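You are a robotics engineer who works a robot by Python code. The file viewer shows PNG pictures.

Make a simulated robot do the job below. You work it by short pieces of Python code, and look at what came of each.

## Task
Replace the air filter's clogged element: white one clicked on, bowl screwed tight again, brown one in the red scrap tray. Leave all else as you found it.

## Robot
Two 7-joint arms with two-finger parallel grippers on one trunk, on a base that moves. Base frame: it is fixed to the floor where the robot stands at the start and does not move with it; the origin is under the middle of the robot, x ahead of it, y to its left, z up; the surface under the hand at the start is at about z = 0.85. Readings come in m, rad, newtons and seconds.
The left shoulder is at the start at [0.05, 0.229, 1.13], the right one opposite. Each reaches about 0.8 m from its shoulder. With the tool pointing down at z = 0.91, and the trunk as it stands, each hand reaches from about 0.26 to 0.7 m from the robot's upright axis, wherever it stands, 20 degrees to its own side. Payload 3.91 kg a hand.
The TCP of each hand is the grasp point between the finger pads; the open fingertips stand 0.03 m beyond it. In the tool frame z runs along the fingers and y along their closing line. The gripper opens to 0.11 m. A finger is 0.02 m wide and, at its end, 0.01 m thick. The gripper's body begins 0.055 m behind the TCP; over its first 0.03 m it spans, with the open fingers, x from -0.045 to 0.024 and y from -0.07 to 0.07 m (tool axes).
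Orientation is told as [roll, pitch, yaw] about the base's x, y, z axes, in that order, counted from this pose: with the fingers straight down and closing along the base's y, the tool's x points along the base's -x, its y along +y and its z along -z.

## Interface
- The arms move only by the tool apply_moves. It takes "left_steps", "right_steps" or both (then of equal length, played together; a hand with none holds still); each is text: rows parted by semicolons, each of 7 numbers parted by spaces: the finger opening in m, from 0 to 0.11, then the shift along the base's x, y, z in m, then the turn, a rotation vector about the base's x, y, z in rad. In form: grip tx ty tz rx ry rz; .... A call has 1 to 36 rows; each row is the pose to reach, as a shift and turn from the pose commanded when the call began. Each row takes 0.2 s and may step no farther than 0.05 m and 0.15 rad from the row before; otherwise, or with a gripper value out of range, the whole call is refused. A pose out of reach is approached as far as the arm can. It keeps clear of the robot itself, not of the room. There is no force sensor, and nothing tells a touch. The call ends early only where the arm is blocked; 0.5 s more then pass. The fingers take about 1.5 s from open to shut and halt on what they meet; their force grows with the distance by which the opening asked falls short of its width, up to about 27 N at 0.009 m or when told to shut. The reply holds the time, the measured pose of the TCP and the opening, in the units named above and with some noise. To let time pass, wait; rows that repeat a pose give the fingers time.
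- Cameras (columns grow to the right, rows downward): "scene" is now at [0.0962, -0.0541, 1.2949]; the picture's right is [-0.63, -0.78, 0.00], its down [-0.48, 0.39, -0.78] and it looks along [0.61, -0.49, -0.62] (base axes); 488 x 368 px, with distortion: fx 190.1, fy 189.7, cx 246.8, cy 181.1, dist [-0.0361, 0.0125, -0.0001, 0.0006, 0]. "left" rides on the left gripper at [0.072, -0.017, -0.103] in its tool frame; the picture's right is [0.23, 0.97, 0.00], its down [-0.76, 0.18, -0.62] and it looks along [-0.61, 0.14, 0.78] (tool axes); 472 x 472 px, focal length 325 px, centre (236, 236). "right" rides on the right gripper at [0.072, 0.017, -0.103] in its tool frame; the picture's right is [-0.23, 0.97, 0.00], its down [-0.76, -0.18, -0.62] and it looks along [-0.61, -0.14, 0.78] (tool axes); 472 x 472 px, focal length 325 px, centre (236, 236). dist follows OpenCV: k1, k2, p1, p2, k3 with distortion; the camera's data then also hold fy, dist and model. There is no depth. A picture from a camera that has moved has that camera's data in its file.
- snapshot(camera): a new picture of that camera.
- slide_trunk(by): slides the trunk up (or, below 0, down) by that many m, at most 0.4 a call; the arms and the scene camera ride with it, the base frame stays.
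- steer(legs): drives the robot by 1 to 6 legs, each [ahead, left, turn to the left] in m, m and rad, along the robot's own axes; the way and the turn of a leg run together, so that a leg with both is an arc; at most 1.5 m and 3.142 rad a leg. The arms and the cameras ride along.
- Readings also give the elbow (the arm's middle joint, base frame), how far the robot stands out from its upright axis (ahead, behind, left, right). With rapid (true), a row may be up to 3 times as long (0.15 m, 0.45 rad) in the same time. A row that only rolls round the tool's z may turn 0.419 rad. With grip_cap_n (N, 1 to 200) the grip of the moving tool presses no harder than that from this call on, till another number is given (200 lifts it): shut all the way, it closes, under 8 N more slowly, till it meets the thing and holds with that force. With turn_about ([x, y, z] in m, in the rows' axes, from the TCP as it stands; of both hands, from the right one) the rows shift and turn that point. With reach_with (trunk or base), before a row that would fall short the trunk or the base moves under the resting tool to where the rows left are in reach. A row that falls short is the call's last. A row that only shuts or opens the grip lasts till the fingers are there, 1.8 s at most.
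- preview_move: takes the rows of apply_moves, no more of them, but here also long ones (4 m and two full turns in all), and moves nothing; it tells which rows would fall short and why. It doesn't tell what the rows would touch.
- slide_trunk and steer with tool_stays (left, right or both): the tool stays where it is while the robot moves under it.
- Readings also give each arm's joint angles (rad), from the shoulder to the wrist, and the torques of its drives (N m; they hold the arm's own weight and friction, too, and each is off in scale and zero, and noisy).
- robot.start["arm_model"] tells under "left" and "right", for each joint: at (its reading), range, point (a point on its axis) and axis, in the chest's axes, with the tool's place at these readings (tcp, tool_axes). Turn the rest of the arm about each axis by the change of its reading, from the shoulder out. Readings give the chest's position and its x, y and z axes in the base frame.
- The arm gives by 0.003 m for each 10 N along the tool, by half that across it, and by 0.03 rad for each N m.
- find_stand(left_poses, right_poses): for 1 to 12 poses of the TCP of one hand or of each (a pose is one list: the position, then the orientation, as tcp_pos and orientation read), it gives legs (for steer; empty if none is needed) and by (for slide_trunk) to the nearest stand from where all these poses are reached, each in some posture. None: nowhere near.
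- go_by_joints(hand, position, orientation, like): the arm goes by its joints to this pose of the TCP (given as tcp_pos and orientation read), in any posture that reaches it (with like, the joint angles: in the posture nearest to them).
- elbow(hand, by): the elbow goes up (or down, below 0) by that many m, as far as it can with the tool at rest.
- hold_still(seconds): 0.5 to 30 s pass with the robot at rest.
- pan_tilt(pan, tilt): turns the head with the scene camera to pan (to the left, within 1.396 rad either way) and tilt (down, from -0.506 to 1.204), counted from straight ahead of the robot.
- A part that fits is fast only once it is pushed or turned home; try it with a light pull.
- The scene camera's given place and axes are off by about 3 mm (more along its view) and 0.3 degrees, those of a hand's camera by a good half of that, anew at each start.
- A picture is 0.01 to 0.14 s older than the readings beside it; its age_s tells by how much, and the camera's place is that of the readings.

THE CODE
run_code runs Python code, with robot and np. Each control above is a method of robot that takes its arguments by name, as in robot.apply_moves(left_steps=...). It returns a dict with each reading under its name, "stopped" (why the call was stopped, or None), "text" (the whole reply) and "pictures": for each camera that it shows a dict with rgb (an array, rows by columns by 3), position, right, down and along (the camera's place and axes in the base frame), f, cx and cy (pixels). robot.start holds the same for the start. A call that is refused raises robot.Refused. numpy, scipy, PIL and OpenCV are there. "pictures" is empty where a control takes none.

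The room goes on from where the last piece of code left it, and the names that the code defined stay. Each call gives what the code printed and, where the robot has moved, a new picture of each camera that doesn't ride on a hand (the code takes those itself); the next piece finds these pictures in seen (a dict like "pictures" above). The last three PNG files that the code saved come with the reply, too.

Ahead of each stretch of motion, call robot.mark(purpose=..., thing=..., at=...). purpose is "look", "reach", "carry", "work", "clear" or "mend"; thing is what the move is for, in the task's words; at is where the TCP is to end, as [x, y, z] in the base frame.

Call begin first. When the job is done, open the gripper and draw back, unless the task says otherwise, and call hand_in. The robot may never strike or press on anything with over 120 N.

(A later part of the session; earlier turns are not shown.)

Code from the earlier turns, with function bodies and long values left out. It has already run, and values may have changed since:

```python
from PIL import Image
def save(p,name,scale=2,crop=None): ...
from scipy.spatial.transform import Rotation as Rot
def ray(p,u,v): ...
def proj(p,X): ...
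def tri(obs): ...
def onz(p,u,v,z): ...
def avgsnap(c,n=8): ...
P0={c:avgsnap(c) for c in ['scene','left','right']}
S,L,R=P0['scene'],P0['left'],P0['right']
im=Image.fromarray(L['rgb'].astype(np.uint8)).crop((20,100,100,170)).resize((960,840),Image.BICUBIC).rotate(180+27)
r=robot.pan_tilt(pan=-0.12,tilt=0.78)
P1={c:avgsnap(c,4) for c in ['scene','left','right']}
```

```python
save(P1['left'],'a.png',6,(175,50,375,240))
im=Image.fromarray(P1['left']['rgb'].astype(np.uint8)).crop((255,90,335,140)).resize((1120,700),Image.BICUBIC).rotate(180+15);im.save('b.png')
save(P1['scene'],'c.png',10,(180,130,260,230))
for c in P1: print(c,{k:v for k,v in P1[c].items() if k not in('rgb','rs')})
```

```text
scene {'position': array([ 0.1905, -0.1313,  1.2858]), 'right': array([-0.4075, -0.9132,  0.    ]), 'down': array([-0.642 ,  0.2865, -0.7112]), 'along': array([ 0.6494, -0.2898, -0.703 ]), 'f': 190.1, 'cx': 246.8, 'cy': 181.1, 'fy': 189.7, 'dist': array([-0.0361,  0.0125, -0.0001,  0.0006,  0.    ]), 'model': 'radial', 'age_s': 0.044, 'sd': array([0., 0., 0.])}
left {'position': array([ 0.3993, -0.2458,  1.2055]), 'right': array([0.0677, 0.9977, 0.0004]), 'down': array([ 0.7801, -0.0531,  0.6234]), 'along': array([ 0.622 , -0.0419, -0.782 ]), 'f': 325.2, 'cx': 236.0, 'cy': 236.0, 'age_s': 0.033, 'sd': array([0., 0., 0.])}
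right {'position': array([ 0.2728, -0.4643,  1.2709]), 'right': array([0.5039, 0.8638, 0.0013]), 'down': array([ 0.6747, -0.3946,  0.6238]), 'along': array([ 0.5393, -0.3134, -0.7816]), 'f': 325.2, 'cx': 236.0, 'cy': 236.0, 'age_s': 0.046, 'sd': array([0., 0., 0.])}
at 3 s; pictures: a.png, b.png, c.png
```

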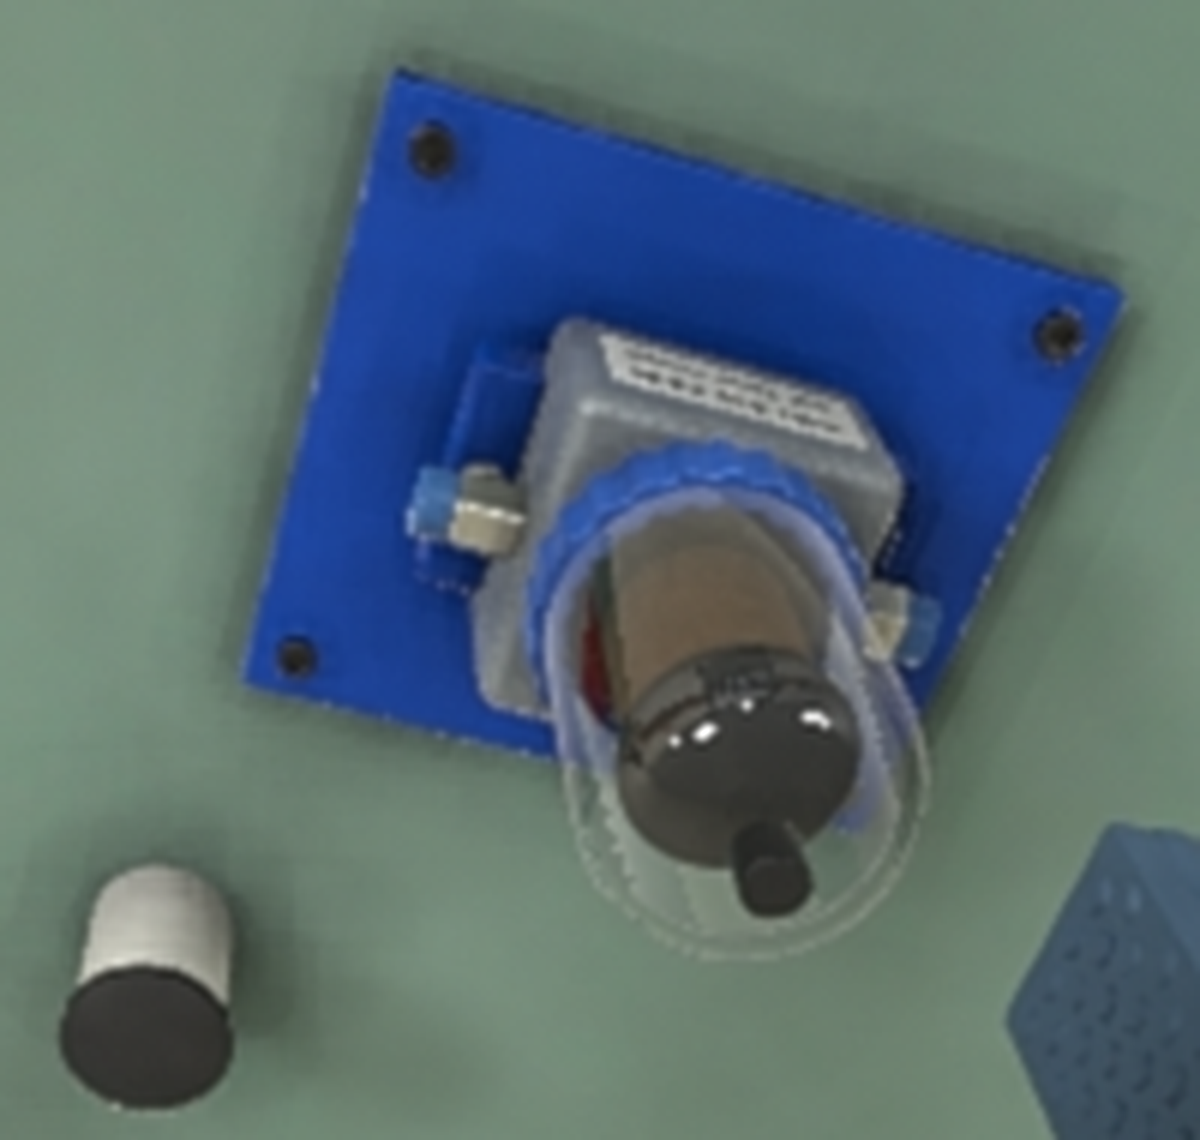

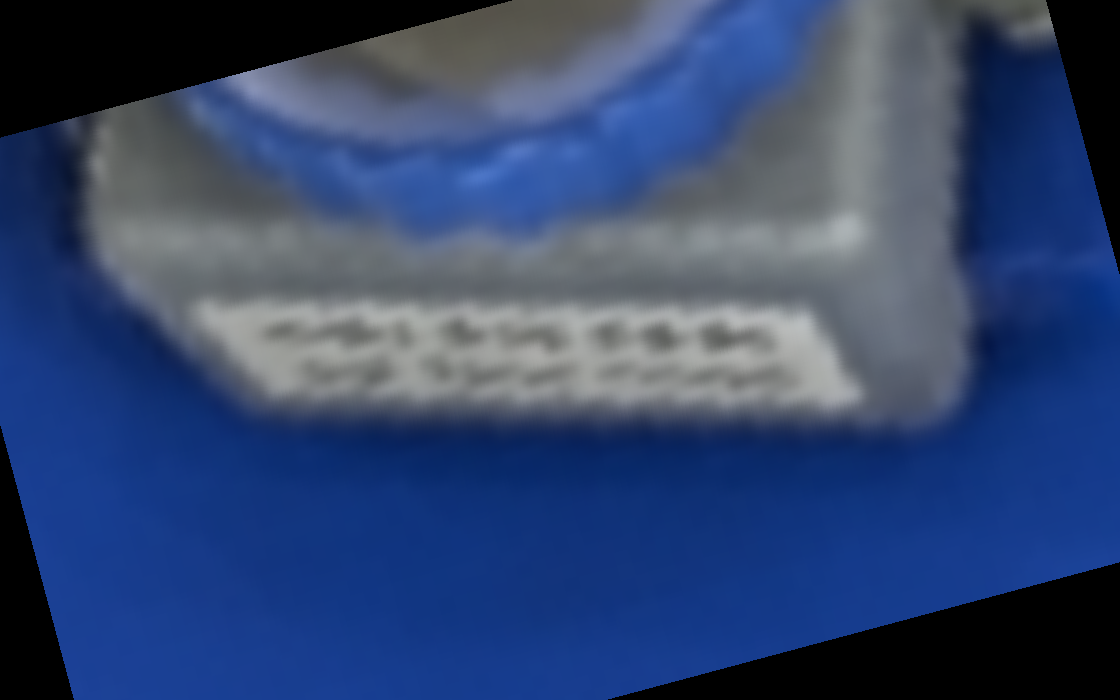

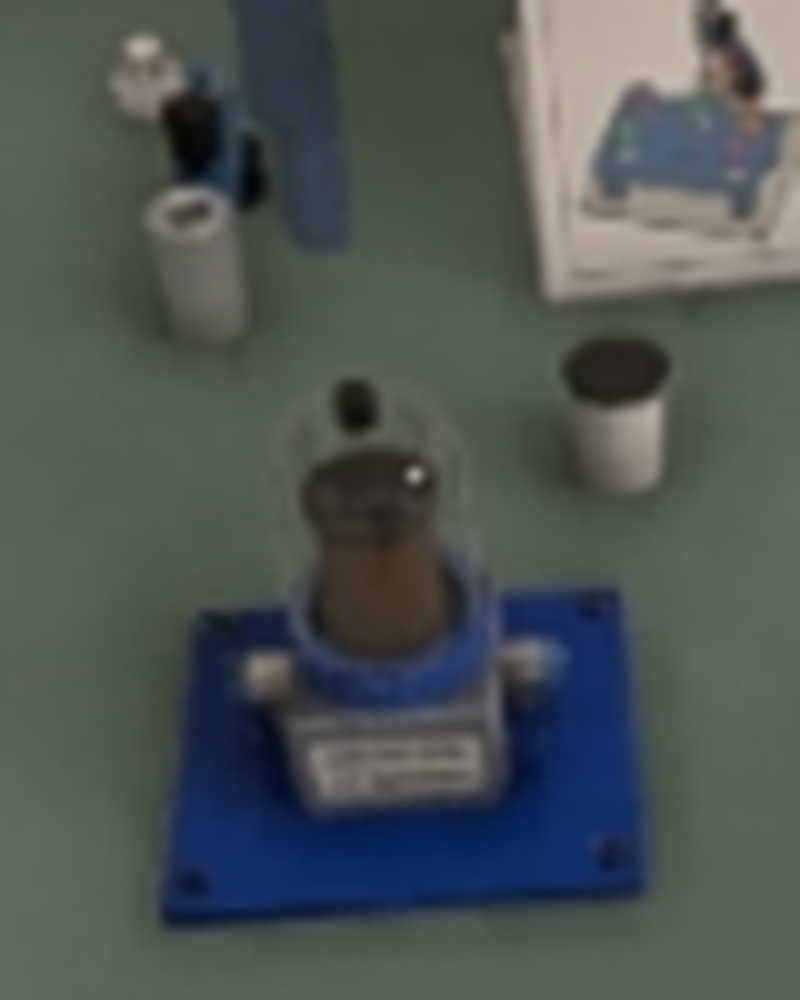

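```python
from scipy.optimize import least_squares
VIEW={'S0':('scene',P0['scene']),'L0':('left',P0['left']),'R0':('right',P0['right']),'S1':('scene',P1['scene']),'L1':('left',P1['left']),'R1':('right',P1['right'])}
OBS=[('R0','A',317.2,143.5,.4),('R0','B',301.7,202.3,.4),('L0','A',27.5,87.8,.4),('L0','B',11.7,160.3,.4),('L0','C',134.3,145,.4),('L0','D',107.8,203.5,.4),
('S0','A',217.75,209.6,.5),('S0','B',211.25,191.25,.5),('S0','C',180,218.6,.5),
('R0','nip',379.5,235.3,.6),('S0','nip',189.6,171,.6),('R0','white',286.8,252.2,.4),('S0','white',209.9,171.7,.4),('R0','brown',370,217.7,.7),('S0','brown',191.9,180.6,.6),
('L1','A',247.17,75.17,.4),('L1','C',351.5,105.67,.4),('L1','B',224.33,159.5,.4),('L1','nip',304.2,197.3,.6),('L1','white',199.3,222.7,.4),('L1','brown',298.3,177.5,.7),
('S1','A',241,215.1,.5),('S1','C',199.3,218.2,.5),('S1','B',239.4,190.6,.5),('S1','D',201.4,192.1,.5),('S1','nip',215.4,169.2,.6),('S1','white',241.7,166.9,.4),('S1','brown',217,179,.6),
('R0','knob',394/2,478/2,.7),('R1','knob',723/2,405/2,.7),('R0','pb',63/2,424/2,.5),('R1','pb',378/2,436/2,.5),('R0','knob2',29/2,492/2,.7),('R1','knob2',356/2,511/2,.7)]
CAL={c:np.zeros(6) for c in ['scene','left','right']}
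def corr(p,c,cal=None):
    cal=CAL[c] if cal is None else cal
    M=np.stack([p['right'],p['down'],p['along']],1)
    U,_,Vt=np.linalg.svd(M);M=U@Vt
    q=dict(p);q['position']=np.array(p['position'])+M@cal[:3]
    M2=M@Rot.from_rotvec(cal[3:]).as_matrix()
    q['right'],q['down'],q['along']=M2.T
    return q
def bundle(extra=None,verbose=True):
    names=sorted({o[1] for o in OBS})
    X0=[]
    for n in names:
        ob=[(VIEW[v][1],u,w) for v,m,u,w,s in OBS if m==n]
        X0.append(tri(ob)[0] if len(ob)>1 else onz(*ob[0],0.9))
    cams=['scene','left','right']
    def un(x): return {c:x[6*i:6*i+6] for i,c in enumerate(cams)},{n:x[18+3*i:21+3*i] for i,n in enumerate(names)}
    def res(x):
        cal,X=un(x);out=[]
        V={k:corr(p,c,cal[c]) for k,(c,p) in VIEW.items()}
        for v,n,u,w,s in OBS: out+=list((proj(V[v],X[n])[0]-[u,w])/s)
        out+=list(cal['scene']/[.003,.003,.005,.005,.005,.005])
        for c in cams[1:]: out+=list(cal[c]/[.0017,.0017,.0025,.003,.003,.003])
        for n in 'BCD': out.append((X[n][2]-X['A'][2])/.0003)
        out+=list((X['nip'][:2]-X['brown'][:2])/.0004)
        if extra: out+=list(extra(cal,X,V))
        return np.array(out)
    s=least_squares(res,np.r_[np.zeros(18),np.ravel(X0)],x_scale=1e-3,loss='soft_l1',f_scale=2)
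    cal,X=un(s.x);sd=un(np.sqrt(np.diag(np.linalg.inv(s.jac.T@s.jac))))
    CAL.update(cal)
    if verbose:
        print('rms',np.sqrt(np.mean(s.fun**2)))
        for c in cams: print(c,cal[c],sd[0][c])
        for n in names: print(n,X[n],sd[1][n])
        for i,o in enumerate(OBS):
            if np.abs(s.fun[2*i:2*i+2]).max()>2: print('big',o,s.fun[2*i:2*i+2]*o[4])
    return X
X=bundle()
print('plate centre',np.mean([X[n] for n in 'ABCD'],0))
```

```text
rms 0.4546350794606503
scene [-0.0009 -0.002   0.0023  0.006  -0.0029 -0.002 ] [0.0021 0.0023 0.0029 0.004  0.0035 0.0039]
left [ 0.0001  0.0009  0.0003 -0.0011  0.0018 -0.0018] [0.0012 0.0014 0.0019 0.0027 0.0025 0.0016]
right [-0.0003 -0.0013  0.0005  0.0018 -0.0006  0.0013] [0.0013 0.0014 0.0019 0.0026 0.0025 0.0022]
A [ 0.4754 -0.2396  0.8627] [0.0018 0.0012 0.0023]
B [ 0.5617 -0.2693  0.8627] [0.0021 0.0013 0.0023]
C [ 0.5113 -0.1343  0.8627] [0.002  0.0013 0.0023]
D [ 0.597  -0.1635  0.8627] [0.0024 0.0014 0.0023]
brown [ 0.5369 -0.2017  0.9585] [0.0021 0.0013 0.0025]
knob [ 0.581  -0.4361  0.8769] [0.0037 0.0015 0.0043]
knob2 [ 0.5304 -0.724   0.8752] [0.0038 0.0042 0.0051]
nip [ 0.5369 -0.2017  0.991 ] [0.0021 0.0013 0.0023]
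pb [ 0.4882 -0.6745  0.8565] [0.0028 0.0027 0.0041]
white [ 0.6246 -0.3039  0.8955] [0.0031 0.0014 0.0034]
plate centre [ 0.5364 -0.2017  0.8627]
at 3 s; pictures: none, as the robot has not moved
```

```python
from PIL import ImageDraw
def circ(c,r,z,n=72):
    a=np.linspace(0,2*np.pi,n);return np.stack([c[0]+r*np.cos(a),c[1]+r*np.sin(a),z+0*a],1)
def overlay(p,c,curves,name,scale,crop):
    q=corr(p,c)
    im=Image.fromarray(np.asarray(p['rgb']).astype(np.uint8)).crop(crop)
    im=im.resize((int(im.width*scale),int(im.height*scale)),Image.BICUBIC);d=ImageDraw.Draw(im)
    cols=['red','yellow','lime','cyan','magenta','orange','white']
    for i,cv in enumerate(curves):
        uv=(proj(q,cv)-crop[:2])*scale
        for u,v in uv: d.ellipse([u-1,v-1,u+1,v+1],fill=cols[i%7])
    im.save(name)
F=np.array([0.5367,-0.2017]);W=X['white'][:2]
cv=[circ(F,.0245,.905),circ(F,.0245,.915),circ(F,.022,.968),circ(F,.0145,.9585),circ(W,.0145,.8955),circ(W,.012,.855)]
overlay(P1['left'],'left',cv,'a.png',6,(175,90,355,240))
overlay(P0['right'],'right',cv,'b.png',7,(265,150,405,275))
overlay(P1['scene'],'scene',cv,'c.png',12,(190,155,260,225))
def rows2txt(rows): return '; '.join(' '.join('%.5f'%x for x in r) for r in rows)
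d=np.r_[F,0.96]-np.array(r['left_tcp_pos'])
for a in [-3.0,-3.5,-3.9,-4.2,-4.5]:
    print(a,robot.preview_move(left_steps=rows2txt([[.08,*(d*k/4),0,0,a*k/4] for k in range(1,5)]))['text'])
```

```text
-3.0 every row is in reach
-3.5 every row is in reach
-3.9 every row is in reach
-4.2 every row is in reach
-4.5 left hand would fall short: row 4 (row 4: joint 7 at its end (1 is at the shoulder); short by 0.008 m and 0.209 rad; another posture of the arm reaches the last pose; with reach_with the robot looks for a place from which the rows are in reach)
at 3 s; pictures: scene, a.png, b.png, c.png
```

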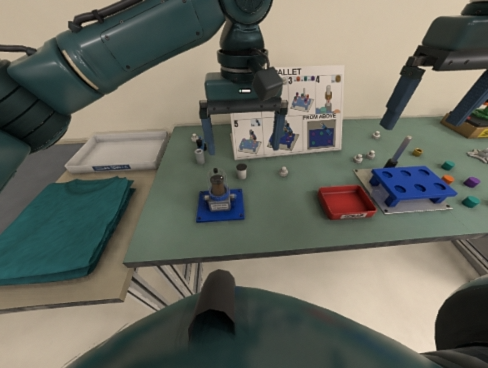

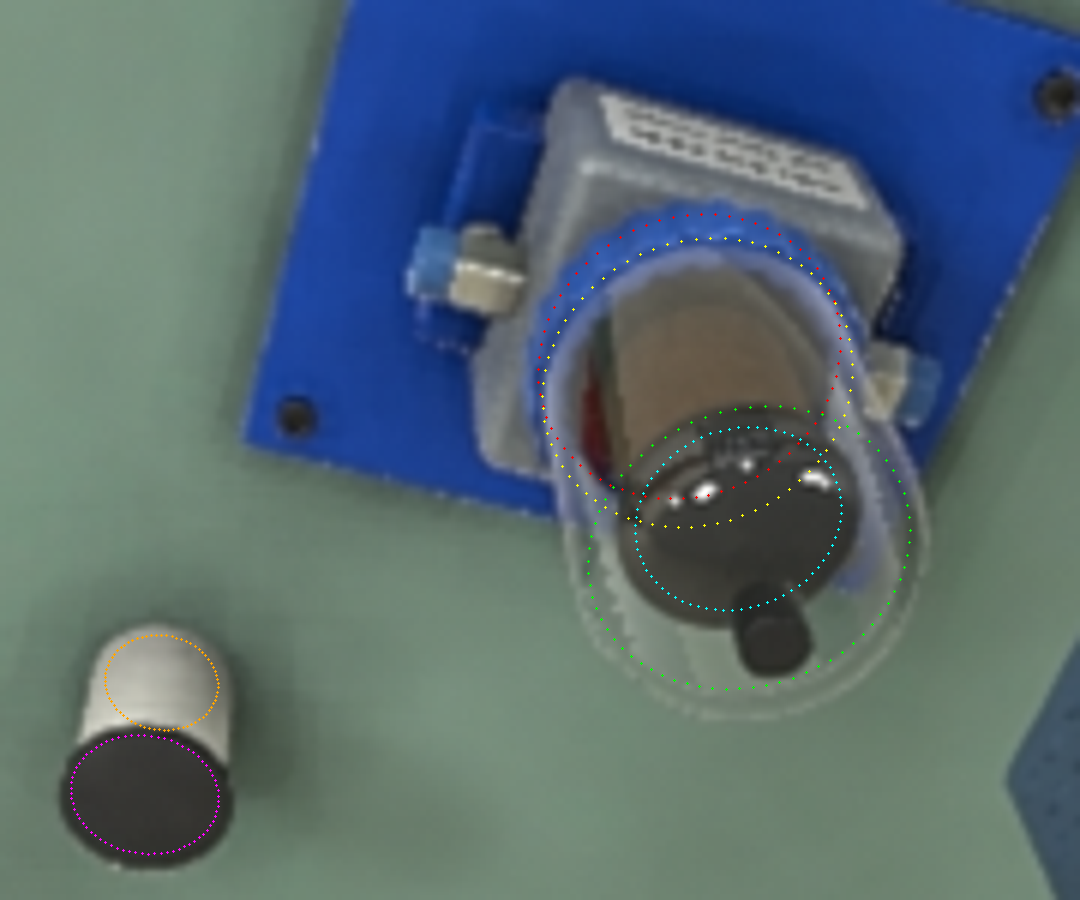

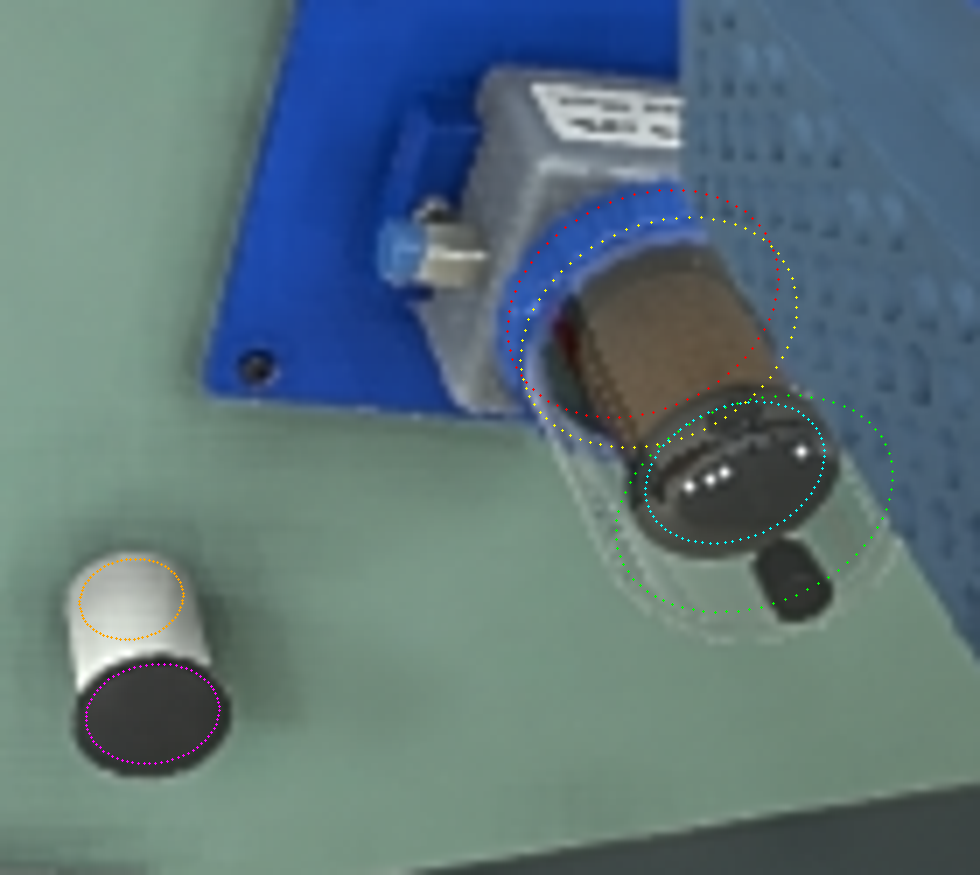

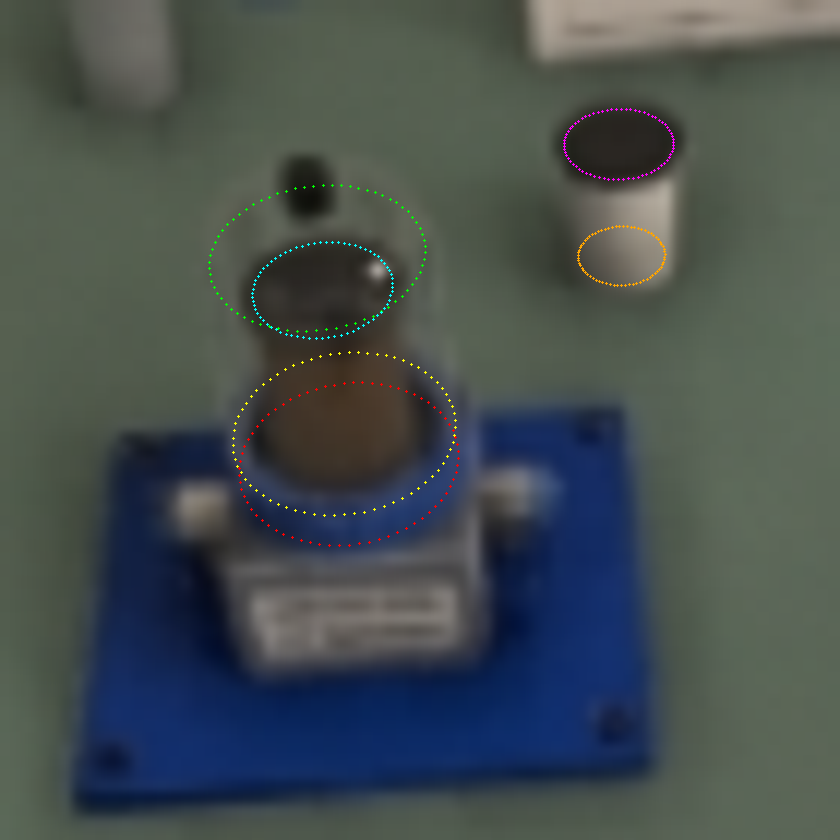

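```python
CMD={'left':np.array([0.4728,-0.2498,1.102,-0.298]),'right':np.array([0.3353,-0.5016,1.1685,-0.299])}
GR={'left':0.11,'right':0.11}
LOG=[]
def line(a,b,ga,gb,n,ease=False):
    out=[]
    for k in range(1,n+1):
        s=k/n
        if ease: s=0.5-0.5*np.cos(np.pi*s)
        out.append(np.r_[ga+(gb-ga)*s,np.array(a)+(np.array(b)-np.array(a))*s])
    return out
def torows(h,path):
    return rows2txt([[p[0],*(p[1:4]-CMD[h][:3]),0,0,p[4]-CMD[h][3]] for p in path])
def play(left=None,right=None,show=True,**kw):
    paths={h:[np.array(q,float) for q in p] for h,p in (('left',left),('right',right)) if p is not None}
    n=max(len(p) for p in paths.values())
    for p in paths.values(): p+= [p[-1]]*(n-len(p))
    r=robot.apply_moves(**{h+'_steps':torows(h,p) for h,p in paths.items()},**kw)
    for h,p in paths.items(): CMD[h]=p[-1][1:].copy();GR[h]=p[-1][0]
    LOG.append(r)
    if r['stopped']: print('STOPPED',r['stopped'],r['text'])
    if show:
        for h in paths: print('t',r['clock'],h,'cmd',CMD[h],'pos',r[h+'_tcp_pos'],'ori',r[h+'_orientation'],'w',r[h+'_width'],'\n   q',r[h+'_joint angles'],'tau',r[h+'_joint torques'],'chest',r['chest position'])
    return r
MOUNT={'left':np.array([0.072,-0.017,-0.103]),'right':np.array([0.072,0.017,-0.103])}
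def camM(p):
    M=np.stack([p['right'],p['down'],p['along']],1);U,_,Vt=np.linalg.svd(M);return U@Vt
RT0=np.diag([-1.,1,-1])
MR={'left':(Rot.from_euler('z',0.0009).as_matrix()@RT0).T@camM(P0['left']),'right':RT0.T@camM(P0['right'])}
def toolpose(p,h):
    Rt=camM(p)@MR[h].T
    return np.array(p['position'])-Rt@MOUNT[h],Rot.from_matrix(Rt@RT0.T).as_euler('xyz'),Rt
for PP in (P0,P1):
    for h in MR: print(h,toolpose(PP[h],h)[:2])
robot.mark(purpose="reach",thing="bowl of the air filter",at=[F[0],F[1],0.952])
r=play(left=line(CMD['left'],[F[0],F[1],1.04,-3.55],.11,.085,22))
print(r['pictures'].keys())
p=avgsnap('left',4);VIEW['L2']=('left',p);print(toolpose(p,'left')[:2])
overlay(p,'left',[circ(F,.0265,.905),circ(F,.0265,.917),circ(F,.025,.972),circ(F,.017,.9585),circ(F,.004,.991)]+[circ(X[n],.0035,X[n][2],16) for n in 'ABCD'],'a.png',3,(60,0,420,300))
save(p,'b.png',2)
```

```text
left (array([ 0.4153, -0.0417,  1.1022]), array([0.    , 0.    , 0.0009]))
right (array([ 0.3584, -0.321 ,  1.1687]), array([0., 0., 0.]))
left (array([ 0.4732, -0.2504,  1.1025]), array([ 0.0007, -0.0001, -0.2956]))
right (array([ 0.3367, -0.5016,  1.1679]), array([ 0.0014, -0.0003, -0.298 ]))
t 8.0 left cmd [ 0.5367 -0.2017  1.04   -3.55  ] pos [0.5353, -0.2021, 1.0401] ori [0.002, -0.005, 2.727] w 0.0852 
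   q [1.662, 0.281, -1.382, 1.517, 1.653, -1.789, -2.002] tau [15.14, 1.25, 5.51, -0.22, -0.1, -0.14, 0.15] chest [0.0882, -0.0892, 1.1308]
dict_keys([])
(array([ 0.5368, -0.2028,  1.0394]), array([ 0.0017, -0.0042,  2.729 ]))
at 8 s; pictures: scene, a.png, b.png
```

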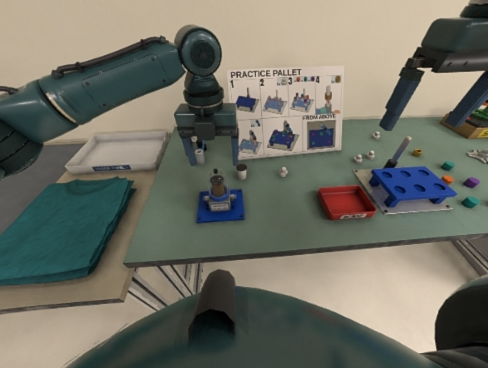

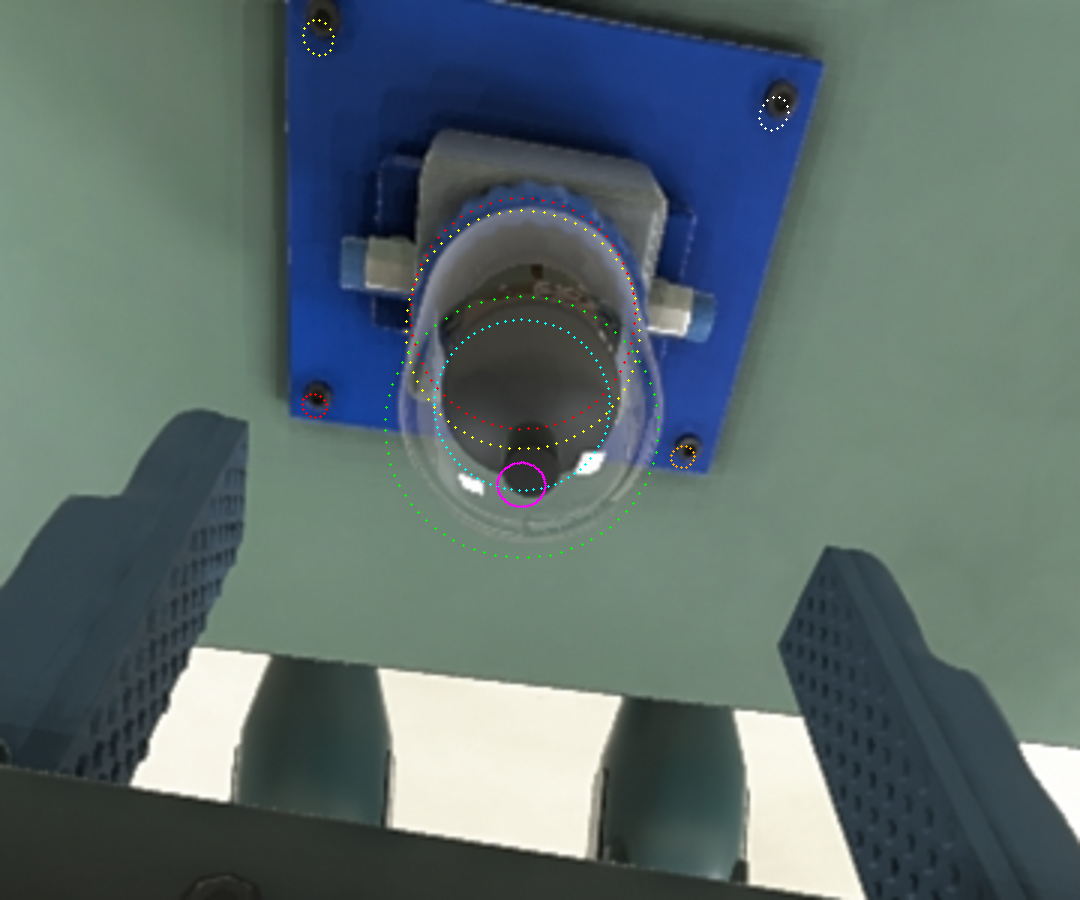

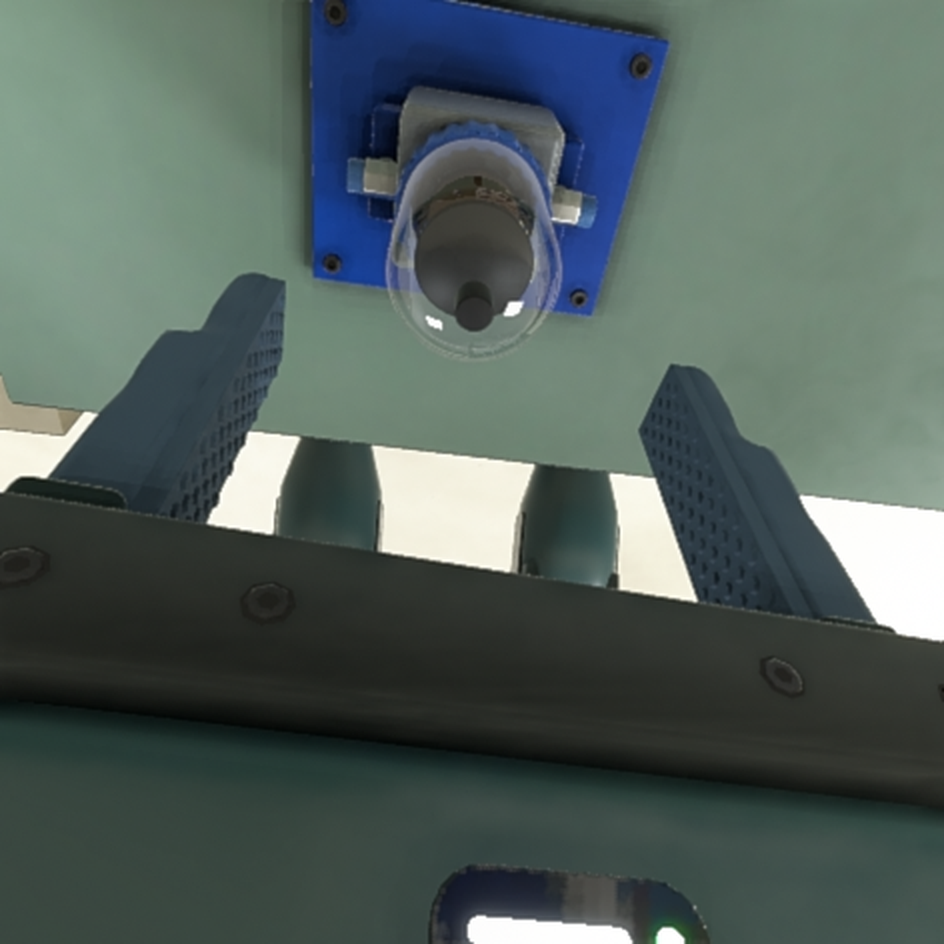

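```python
def blob(p,u,v,rad=7,dark=True,ch=2):
    # centroid of the not-blue bolt head on the blue plate
    a=np.asarray(p['rgb'],float);u0,v0=int(u)-rad,max(int(v)-rad,0)
    w=a[v0:int(v)+rad+1,u0:int(u)+rad+1]
    b=w[...,2]-w[...,0];ref=np.percentile(b,80)
    m=np.clip((ref*0.85-b)/(ref*0.7),0,1)
    yy,xx=np.mgrid[:m.shape[0],:m.shape[1]];m=m*(np.hypot(xx+u0+.5-u,yy+v0+.5-v)<rad)
    return (m*xx).sum()/m.sum()+u0+.5,(m*yy).sum()/m.sum()+v0+.5
OBS+=[('L2','D',167.2,5.9,.5),('L2','B',319.8,33,.5),('L2','C',165.5,131.8,.4),('L2','A',289,149.2,.4),('L2','nip',237,157,.5),('L2','brown',236.8,129.3,1.0)]
X=bundle();print('plate centre',np.mean([X[n] for n in 'ABCD'],0))
F=X['nip'][:2].copy()
overlay(p,'left',[circ(F,.0265,.903),circ(F,.0265,.915),circ(F,.025,.966),circ(F,.017,X['brown'][2]),circ(F,.0035,X['nip'][2])]+[circ(X[n],.0035,X[n][2],16) for n in 'ABCD'],'a.png',5,(140,0,350,200))
```

```text
rms 0.49819658706867603
scene [-0.0005 -0.0026  0.0025  0.0058 -0.0033 -0.0016] [0.0019 0.0022 0.0029 0.004  0.0033 0.0037]
left [-0.0009  0.0014  0.0012 -0.0018  0.0024 -0.0007] [0.0006 0.0012 0.0015 0.0024 0.0017 0.0012]
right [-0.0008 -0.0007  0.0013  0.0014 -0.0011  0.0021] [0.0012 0.0012 0.0017 0.0024 0.0024 0.0021]
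A [ 0.4769 -0.2403  0.8614] [0.0002 0.0002 0.0018]
B [ 0.5634 -0.2701  0.8615] [0.0003 0.0003 0.0018]
C [ 0.5129 -0.1347  0.8615] [0.0003 0.0003 0.0018]
D [ 0.5995 -0.1643  0.8614] [0.0003 0.0003 0.0018]
brown [ 0.5386 -0.2026  0.9571] [0.0004 0.0003 0.0018]
knob [ 0.5823 -0.4372  0.8761] [0.0033 0.0009 0.0042]
knob2 [ 0.5315 -0.7257  0.8742] [0.0034 0.0039 0.005 ]
nip [ 0.5381 -0.2026  0.9908] [0.0003 0.0003 0.0017]
pb [ 0.4891 -0.6761  0.8555] [0.0024 0.0023 0.004 ]
white [ 0.6263 -0.3048  0.8946] [0.0021 0.0006 0.0032]
plate centre [ 0.5382 -0.2024  0.8614]
at 8 s; pictures: a.png
```

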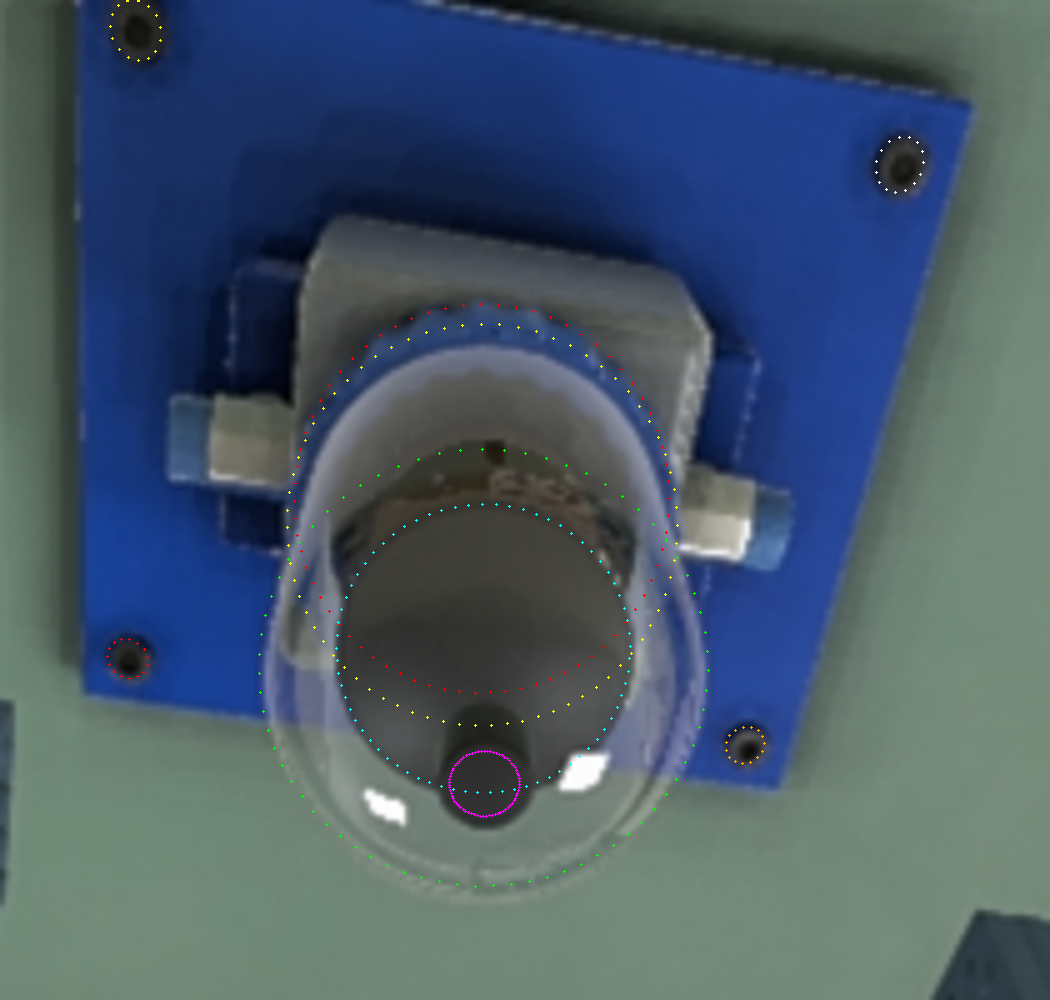

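```python
FL=np.array([0.538,-0.2017])
robot.mark(purpose="reach",thing="bowl of the air filter",at=[FL[0],FL[1],0.952])
path=line(CMD['left'],[FL[0],FL[1],0.952,-4.3],.085,.07,8,ease=True)
path+=[np.r_[0.0,path[-1][1:]]]
r=play(left=path)
p=avgsnap('left',4);VIEW['L3']=('left',p);print(toolpose(p,'left')[:2])
overlay(p,'left',[circ(F,.0265,.903),circ(F,.0265,.915),circ(F,.025,.966),circ(F,.017,X['brown'][2]),circ(F,.0045,X['nip'][2])]+[circ(X[n],.0035,X[n][2],16) for n in 'ABCD'],'a.png',2.4,(0,0,472,340))
S3=avgsnap('scene',4);save(S3,'b.png',8,(170,130,270,230))
```

```text
t 11.0 left cmd [ 0.538  -0.2017  0.952  -4.3   ] pos [0.5374, -0.2035, 0.9522] ori [-0.002, 0.001, 1.978] w 0.0484 
   q [1.517, 0.302, -1.473, 1.564, 1.517, -1.653, -2.749] tau [15.67, 0.36, 5.68, 0.33, -0.03, -0.06, 0.18] chest [0.0885, -0.0901, 1.1344]
(array([ 0.5381, -0.2038,  0.9525]), array([-0.0026,  0.0001,  1.9817]))
at 11 s; pictures: scene, a.png, b.png
```

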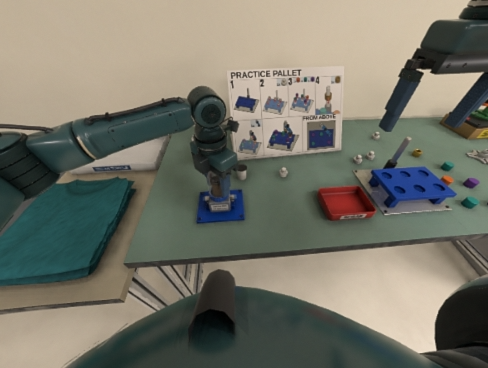

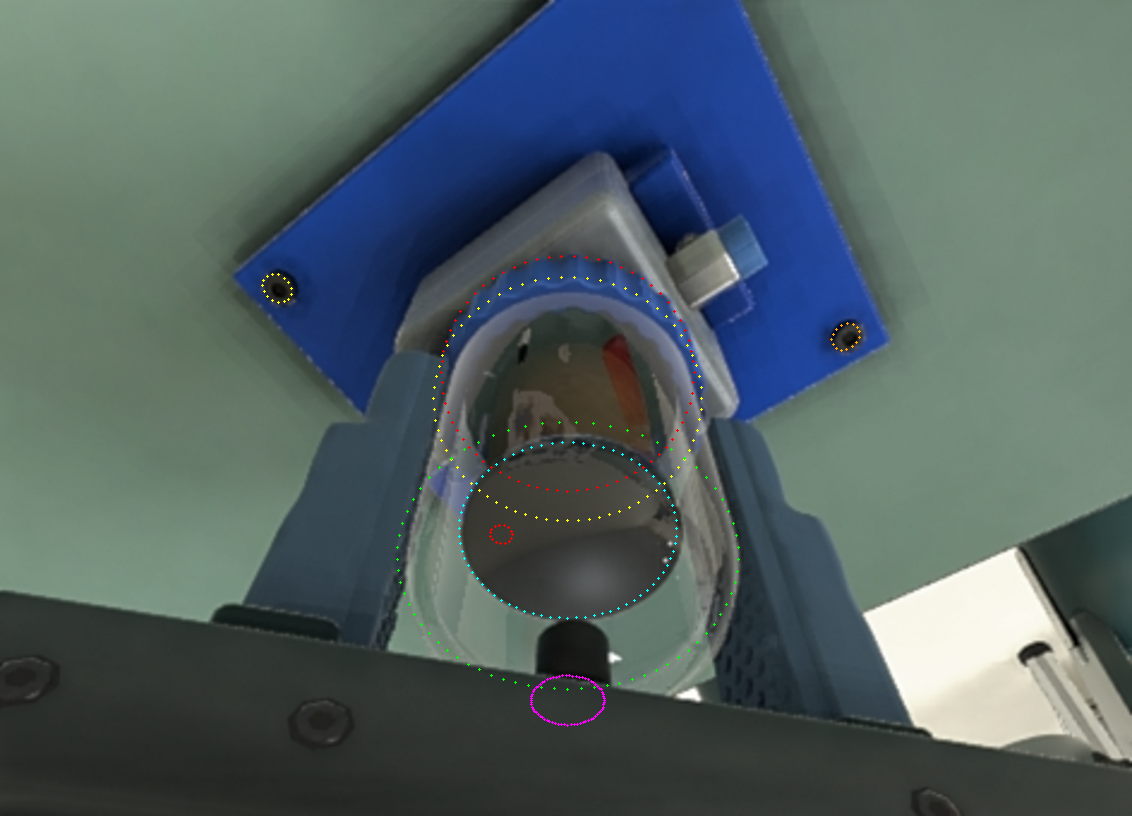

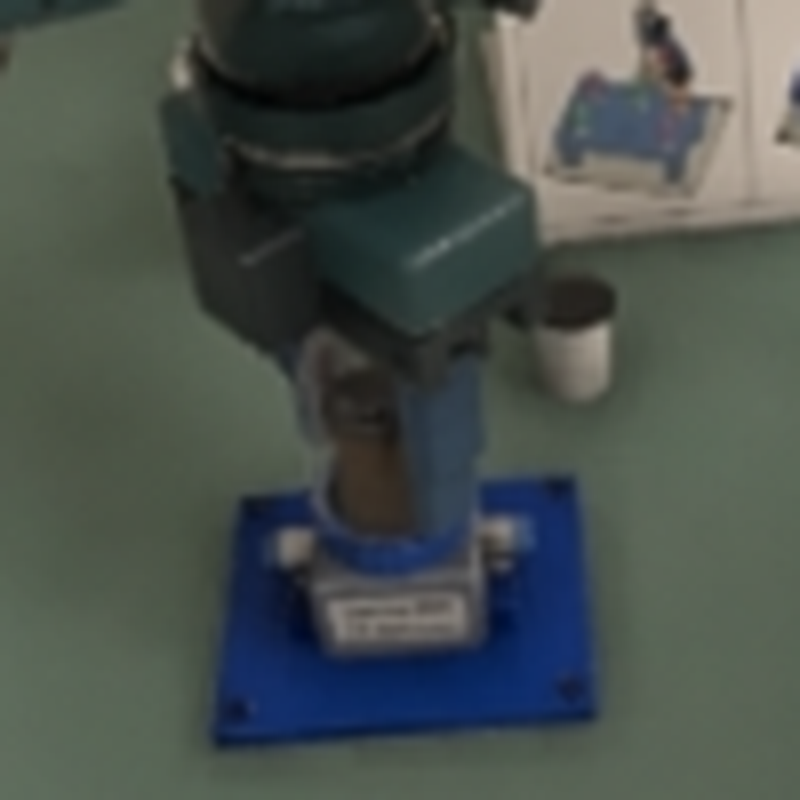

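```python
robot.mark(purpose="work",thing="bowl of the air filter",at=[FL[0],FL[1],0.955])
c=CMD['left'].copy()
path=[np.r_[0,c[:3],c[3]+a] for a in np.cumsum([.08,.15,.2,.25,.3,.3,.3,.3,.3,.2])]
r=play(left=path)
def lview(tag,name='a.png'):
    p=avgsnap('left',3);VIEW[tag]=('left',p);print(toolpose(p,'left')[:2])
    overlay(p,'left',[circ(F,.0265,.903),circ(F,.0265,.915),circ(F,.025,.966),circ(F,.017,X['brown'][2]),circ(F,.0045,X['nip'][2])]+[circ(X[n],.0035,X[n][2],16) for n in 'ABCD'],name,2.4,(0,0,472,340))
    return p
p=lview('L4')
def cmp(tags,name,crop=(165,85,315,295),scale=4):
    ims=[Image.fromarray(VIEW[t][1]['rgb'].astype(np.uint8)).crop(crop) for t in tags]
    w,h=ims[0].size;o=Image.new('RGB',(w*scale*len(ims),h*scale))
    for i,im in enumerate(ims): o.paste(im.resize((w*scale,h*scale),Image.BICUBIC),(i*w*scale,0))
    o.save(name)
cmp(['L3','L4'],'b.png')
```

```text
t 13.4 left cmd [ 0.538  -0.2017  0.952  -1.92  ] pos [0.5391, -0.2017, 0.9529] ori [-0.001, -0.001, -1.92] w 0.0484 
   q [1.496, 0.3, -1.429, 1.564, 1.501, -1.689, -0.367] tau [13.78, 0.2, 5.06, 0.54, -0.01, -0.15, 0.21] chest [0.0866, -0.0898, 1.1283]
(array([ 0.5387, -0.2011,  0.9541]), array([-0.0001, -0.0004, -1.9168]))
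at 13 s; pictures: scene, a.png, b.png
```

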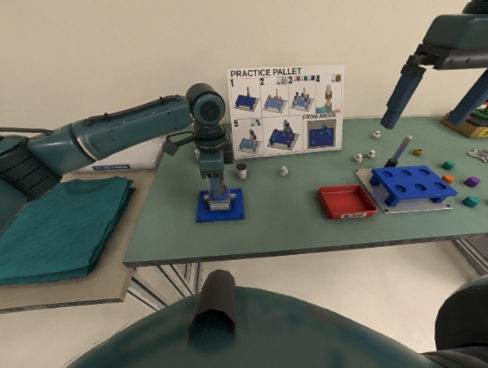

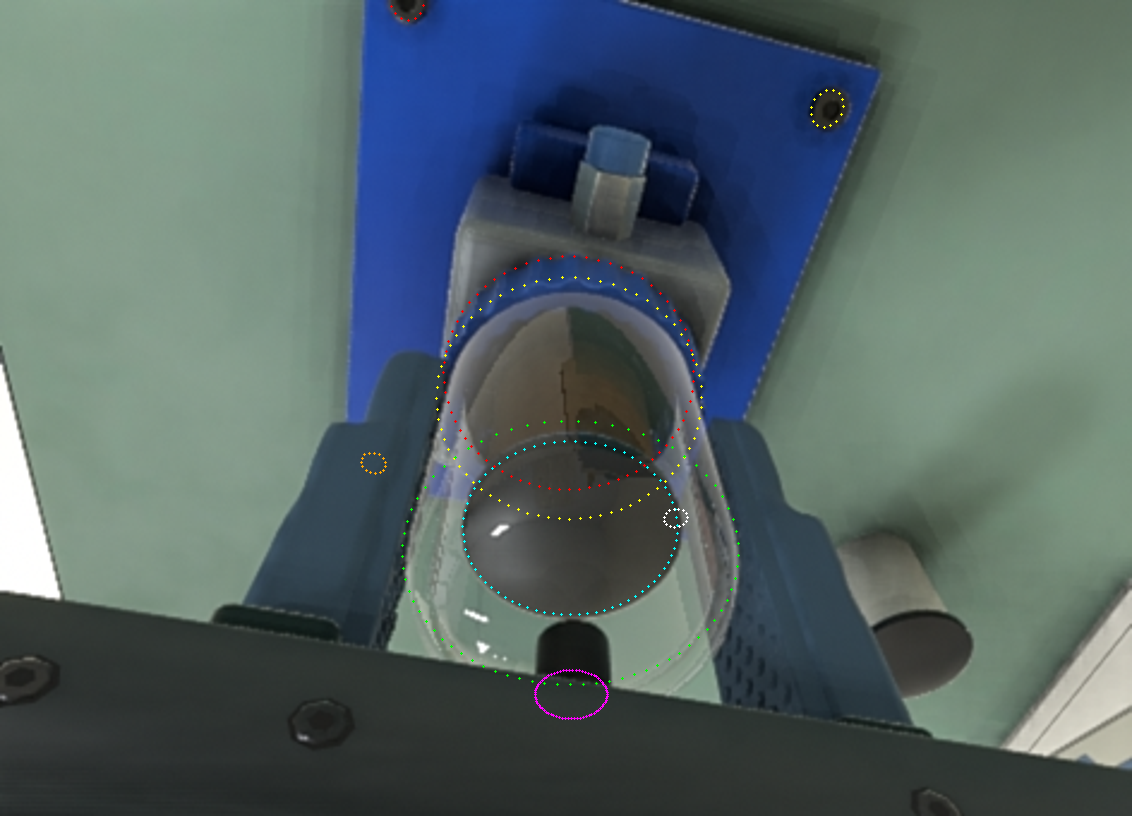

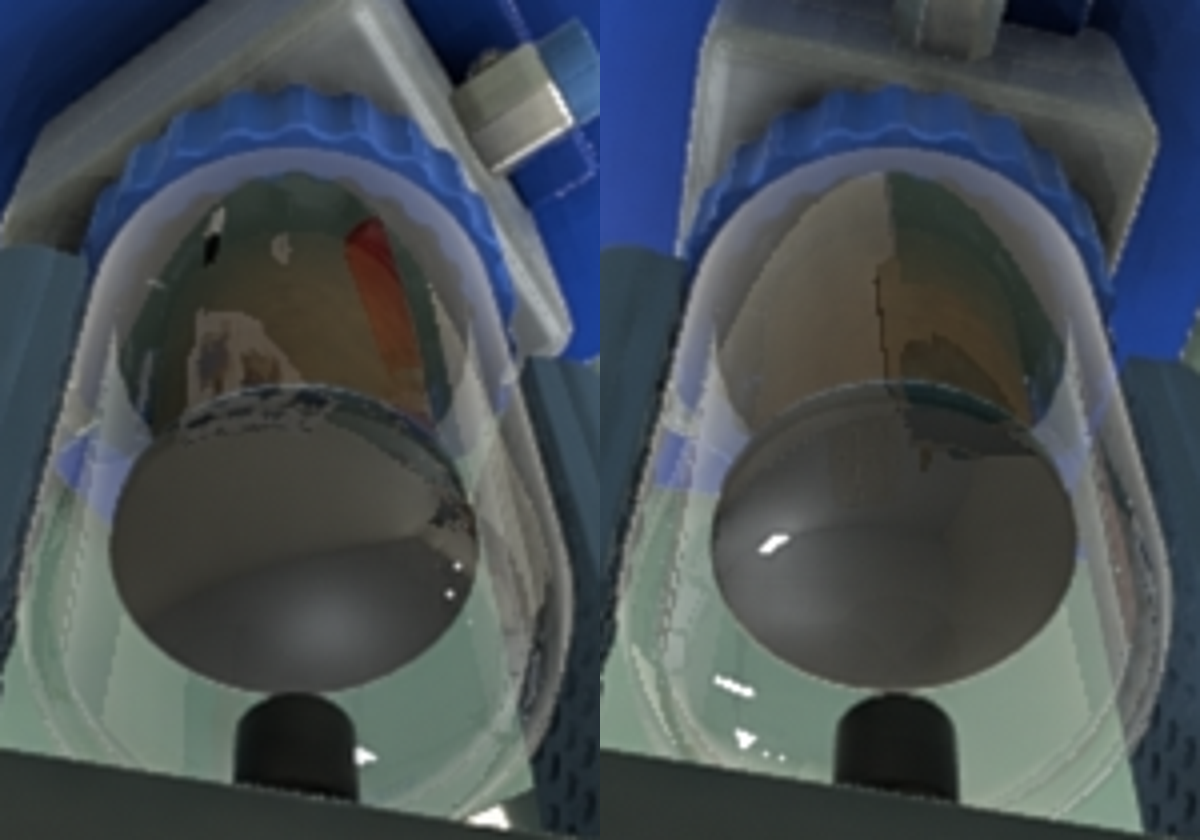

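```python
c=CMD['left'].copy();path=[]
for da,dz in [(.14,.001),(.3,0),(.4,0),(.4,0),(.4,0),(.4,0),(.4,0),(.35,0),(.25,0),(.12,.002),(.04,.002)]:
    c=c+[0,0,dz,da];path.append(np.r_[0,c])
r=play(left=path)
p=lview('L5');cmp(['L3','L5'],'b.png')
```

```text
t 15.9 left cmd [ 0.538  -0.2017  0.957   1.28  ] pos [0.5366, -0.2025, 0.9544] ori [-0.003, 0.001, 1.285] w 0.0484 
   q [1.44, 0.29, -1.351, 1.567, 1.44, -1.751, 2.834] tau [17.45, 1.19, 6.91, 0.57, -0.29, -0.79, 0.23] chest [0.087, -0.0903, 1.1281]
(array([ 0.5377, -0.2038,  0.9549]), array([-0.0032, -0.0008,  1.2852]))
at 16 s; pictures: scene, a.png, b.png
```

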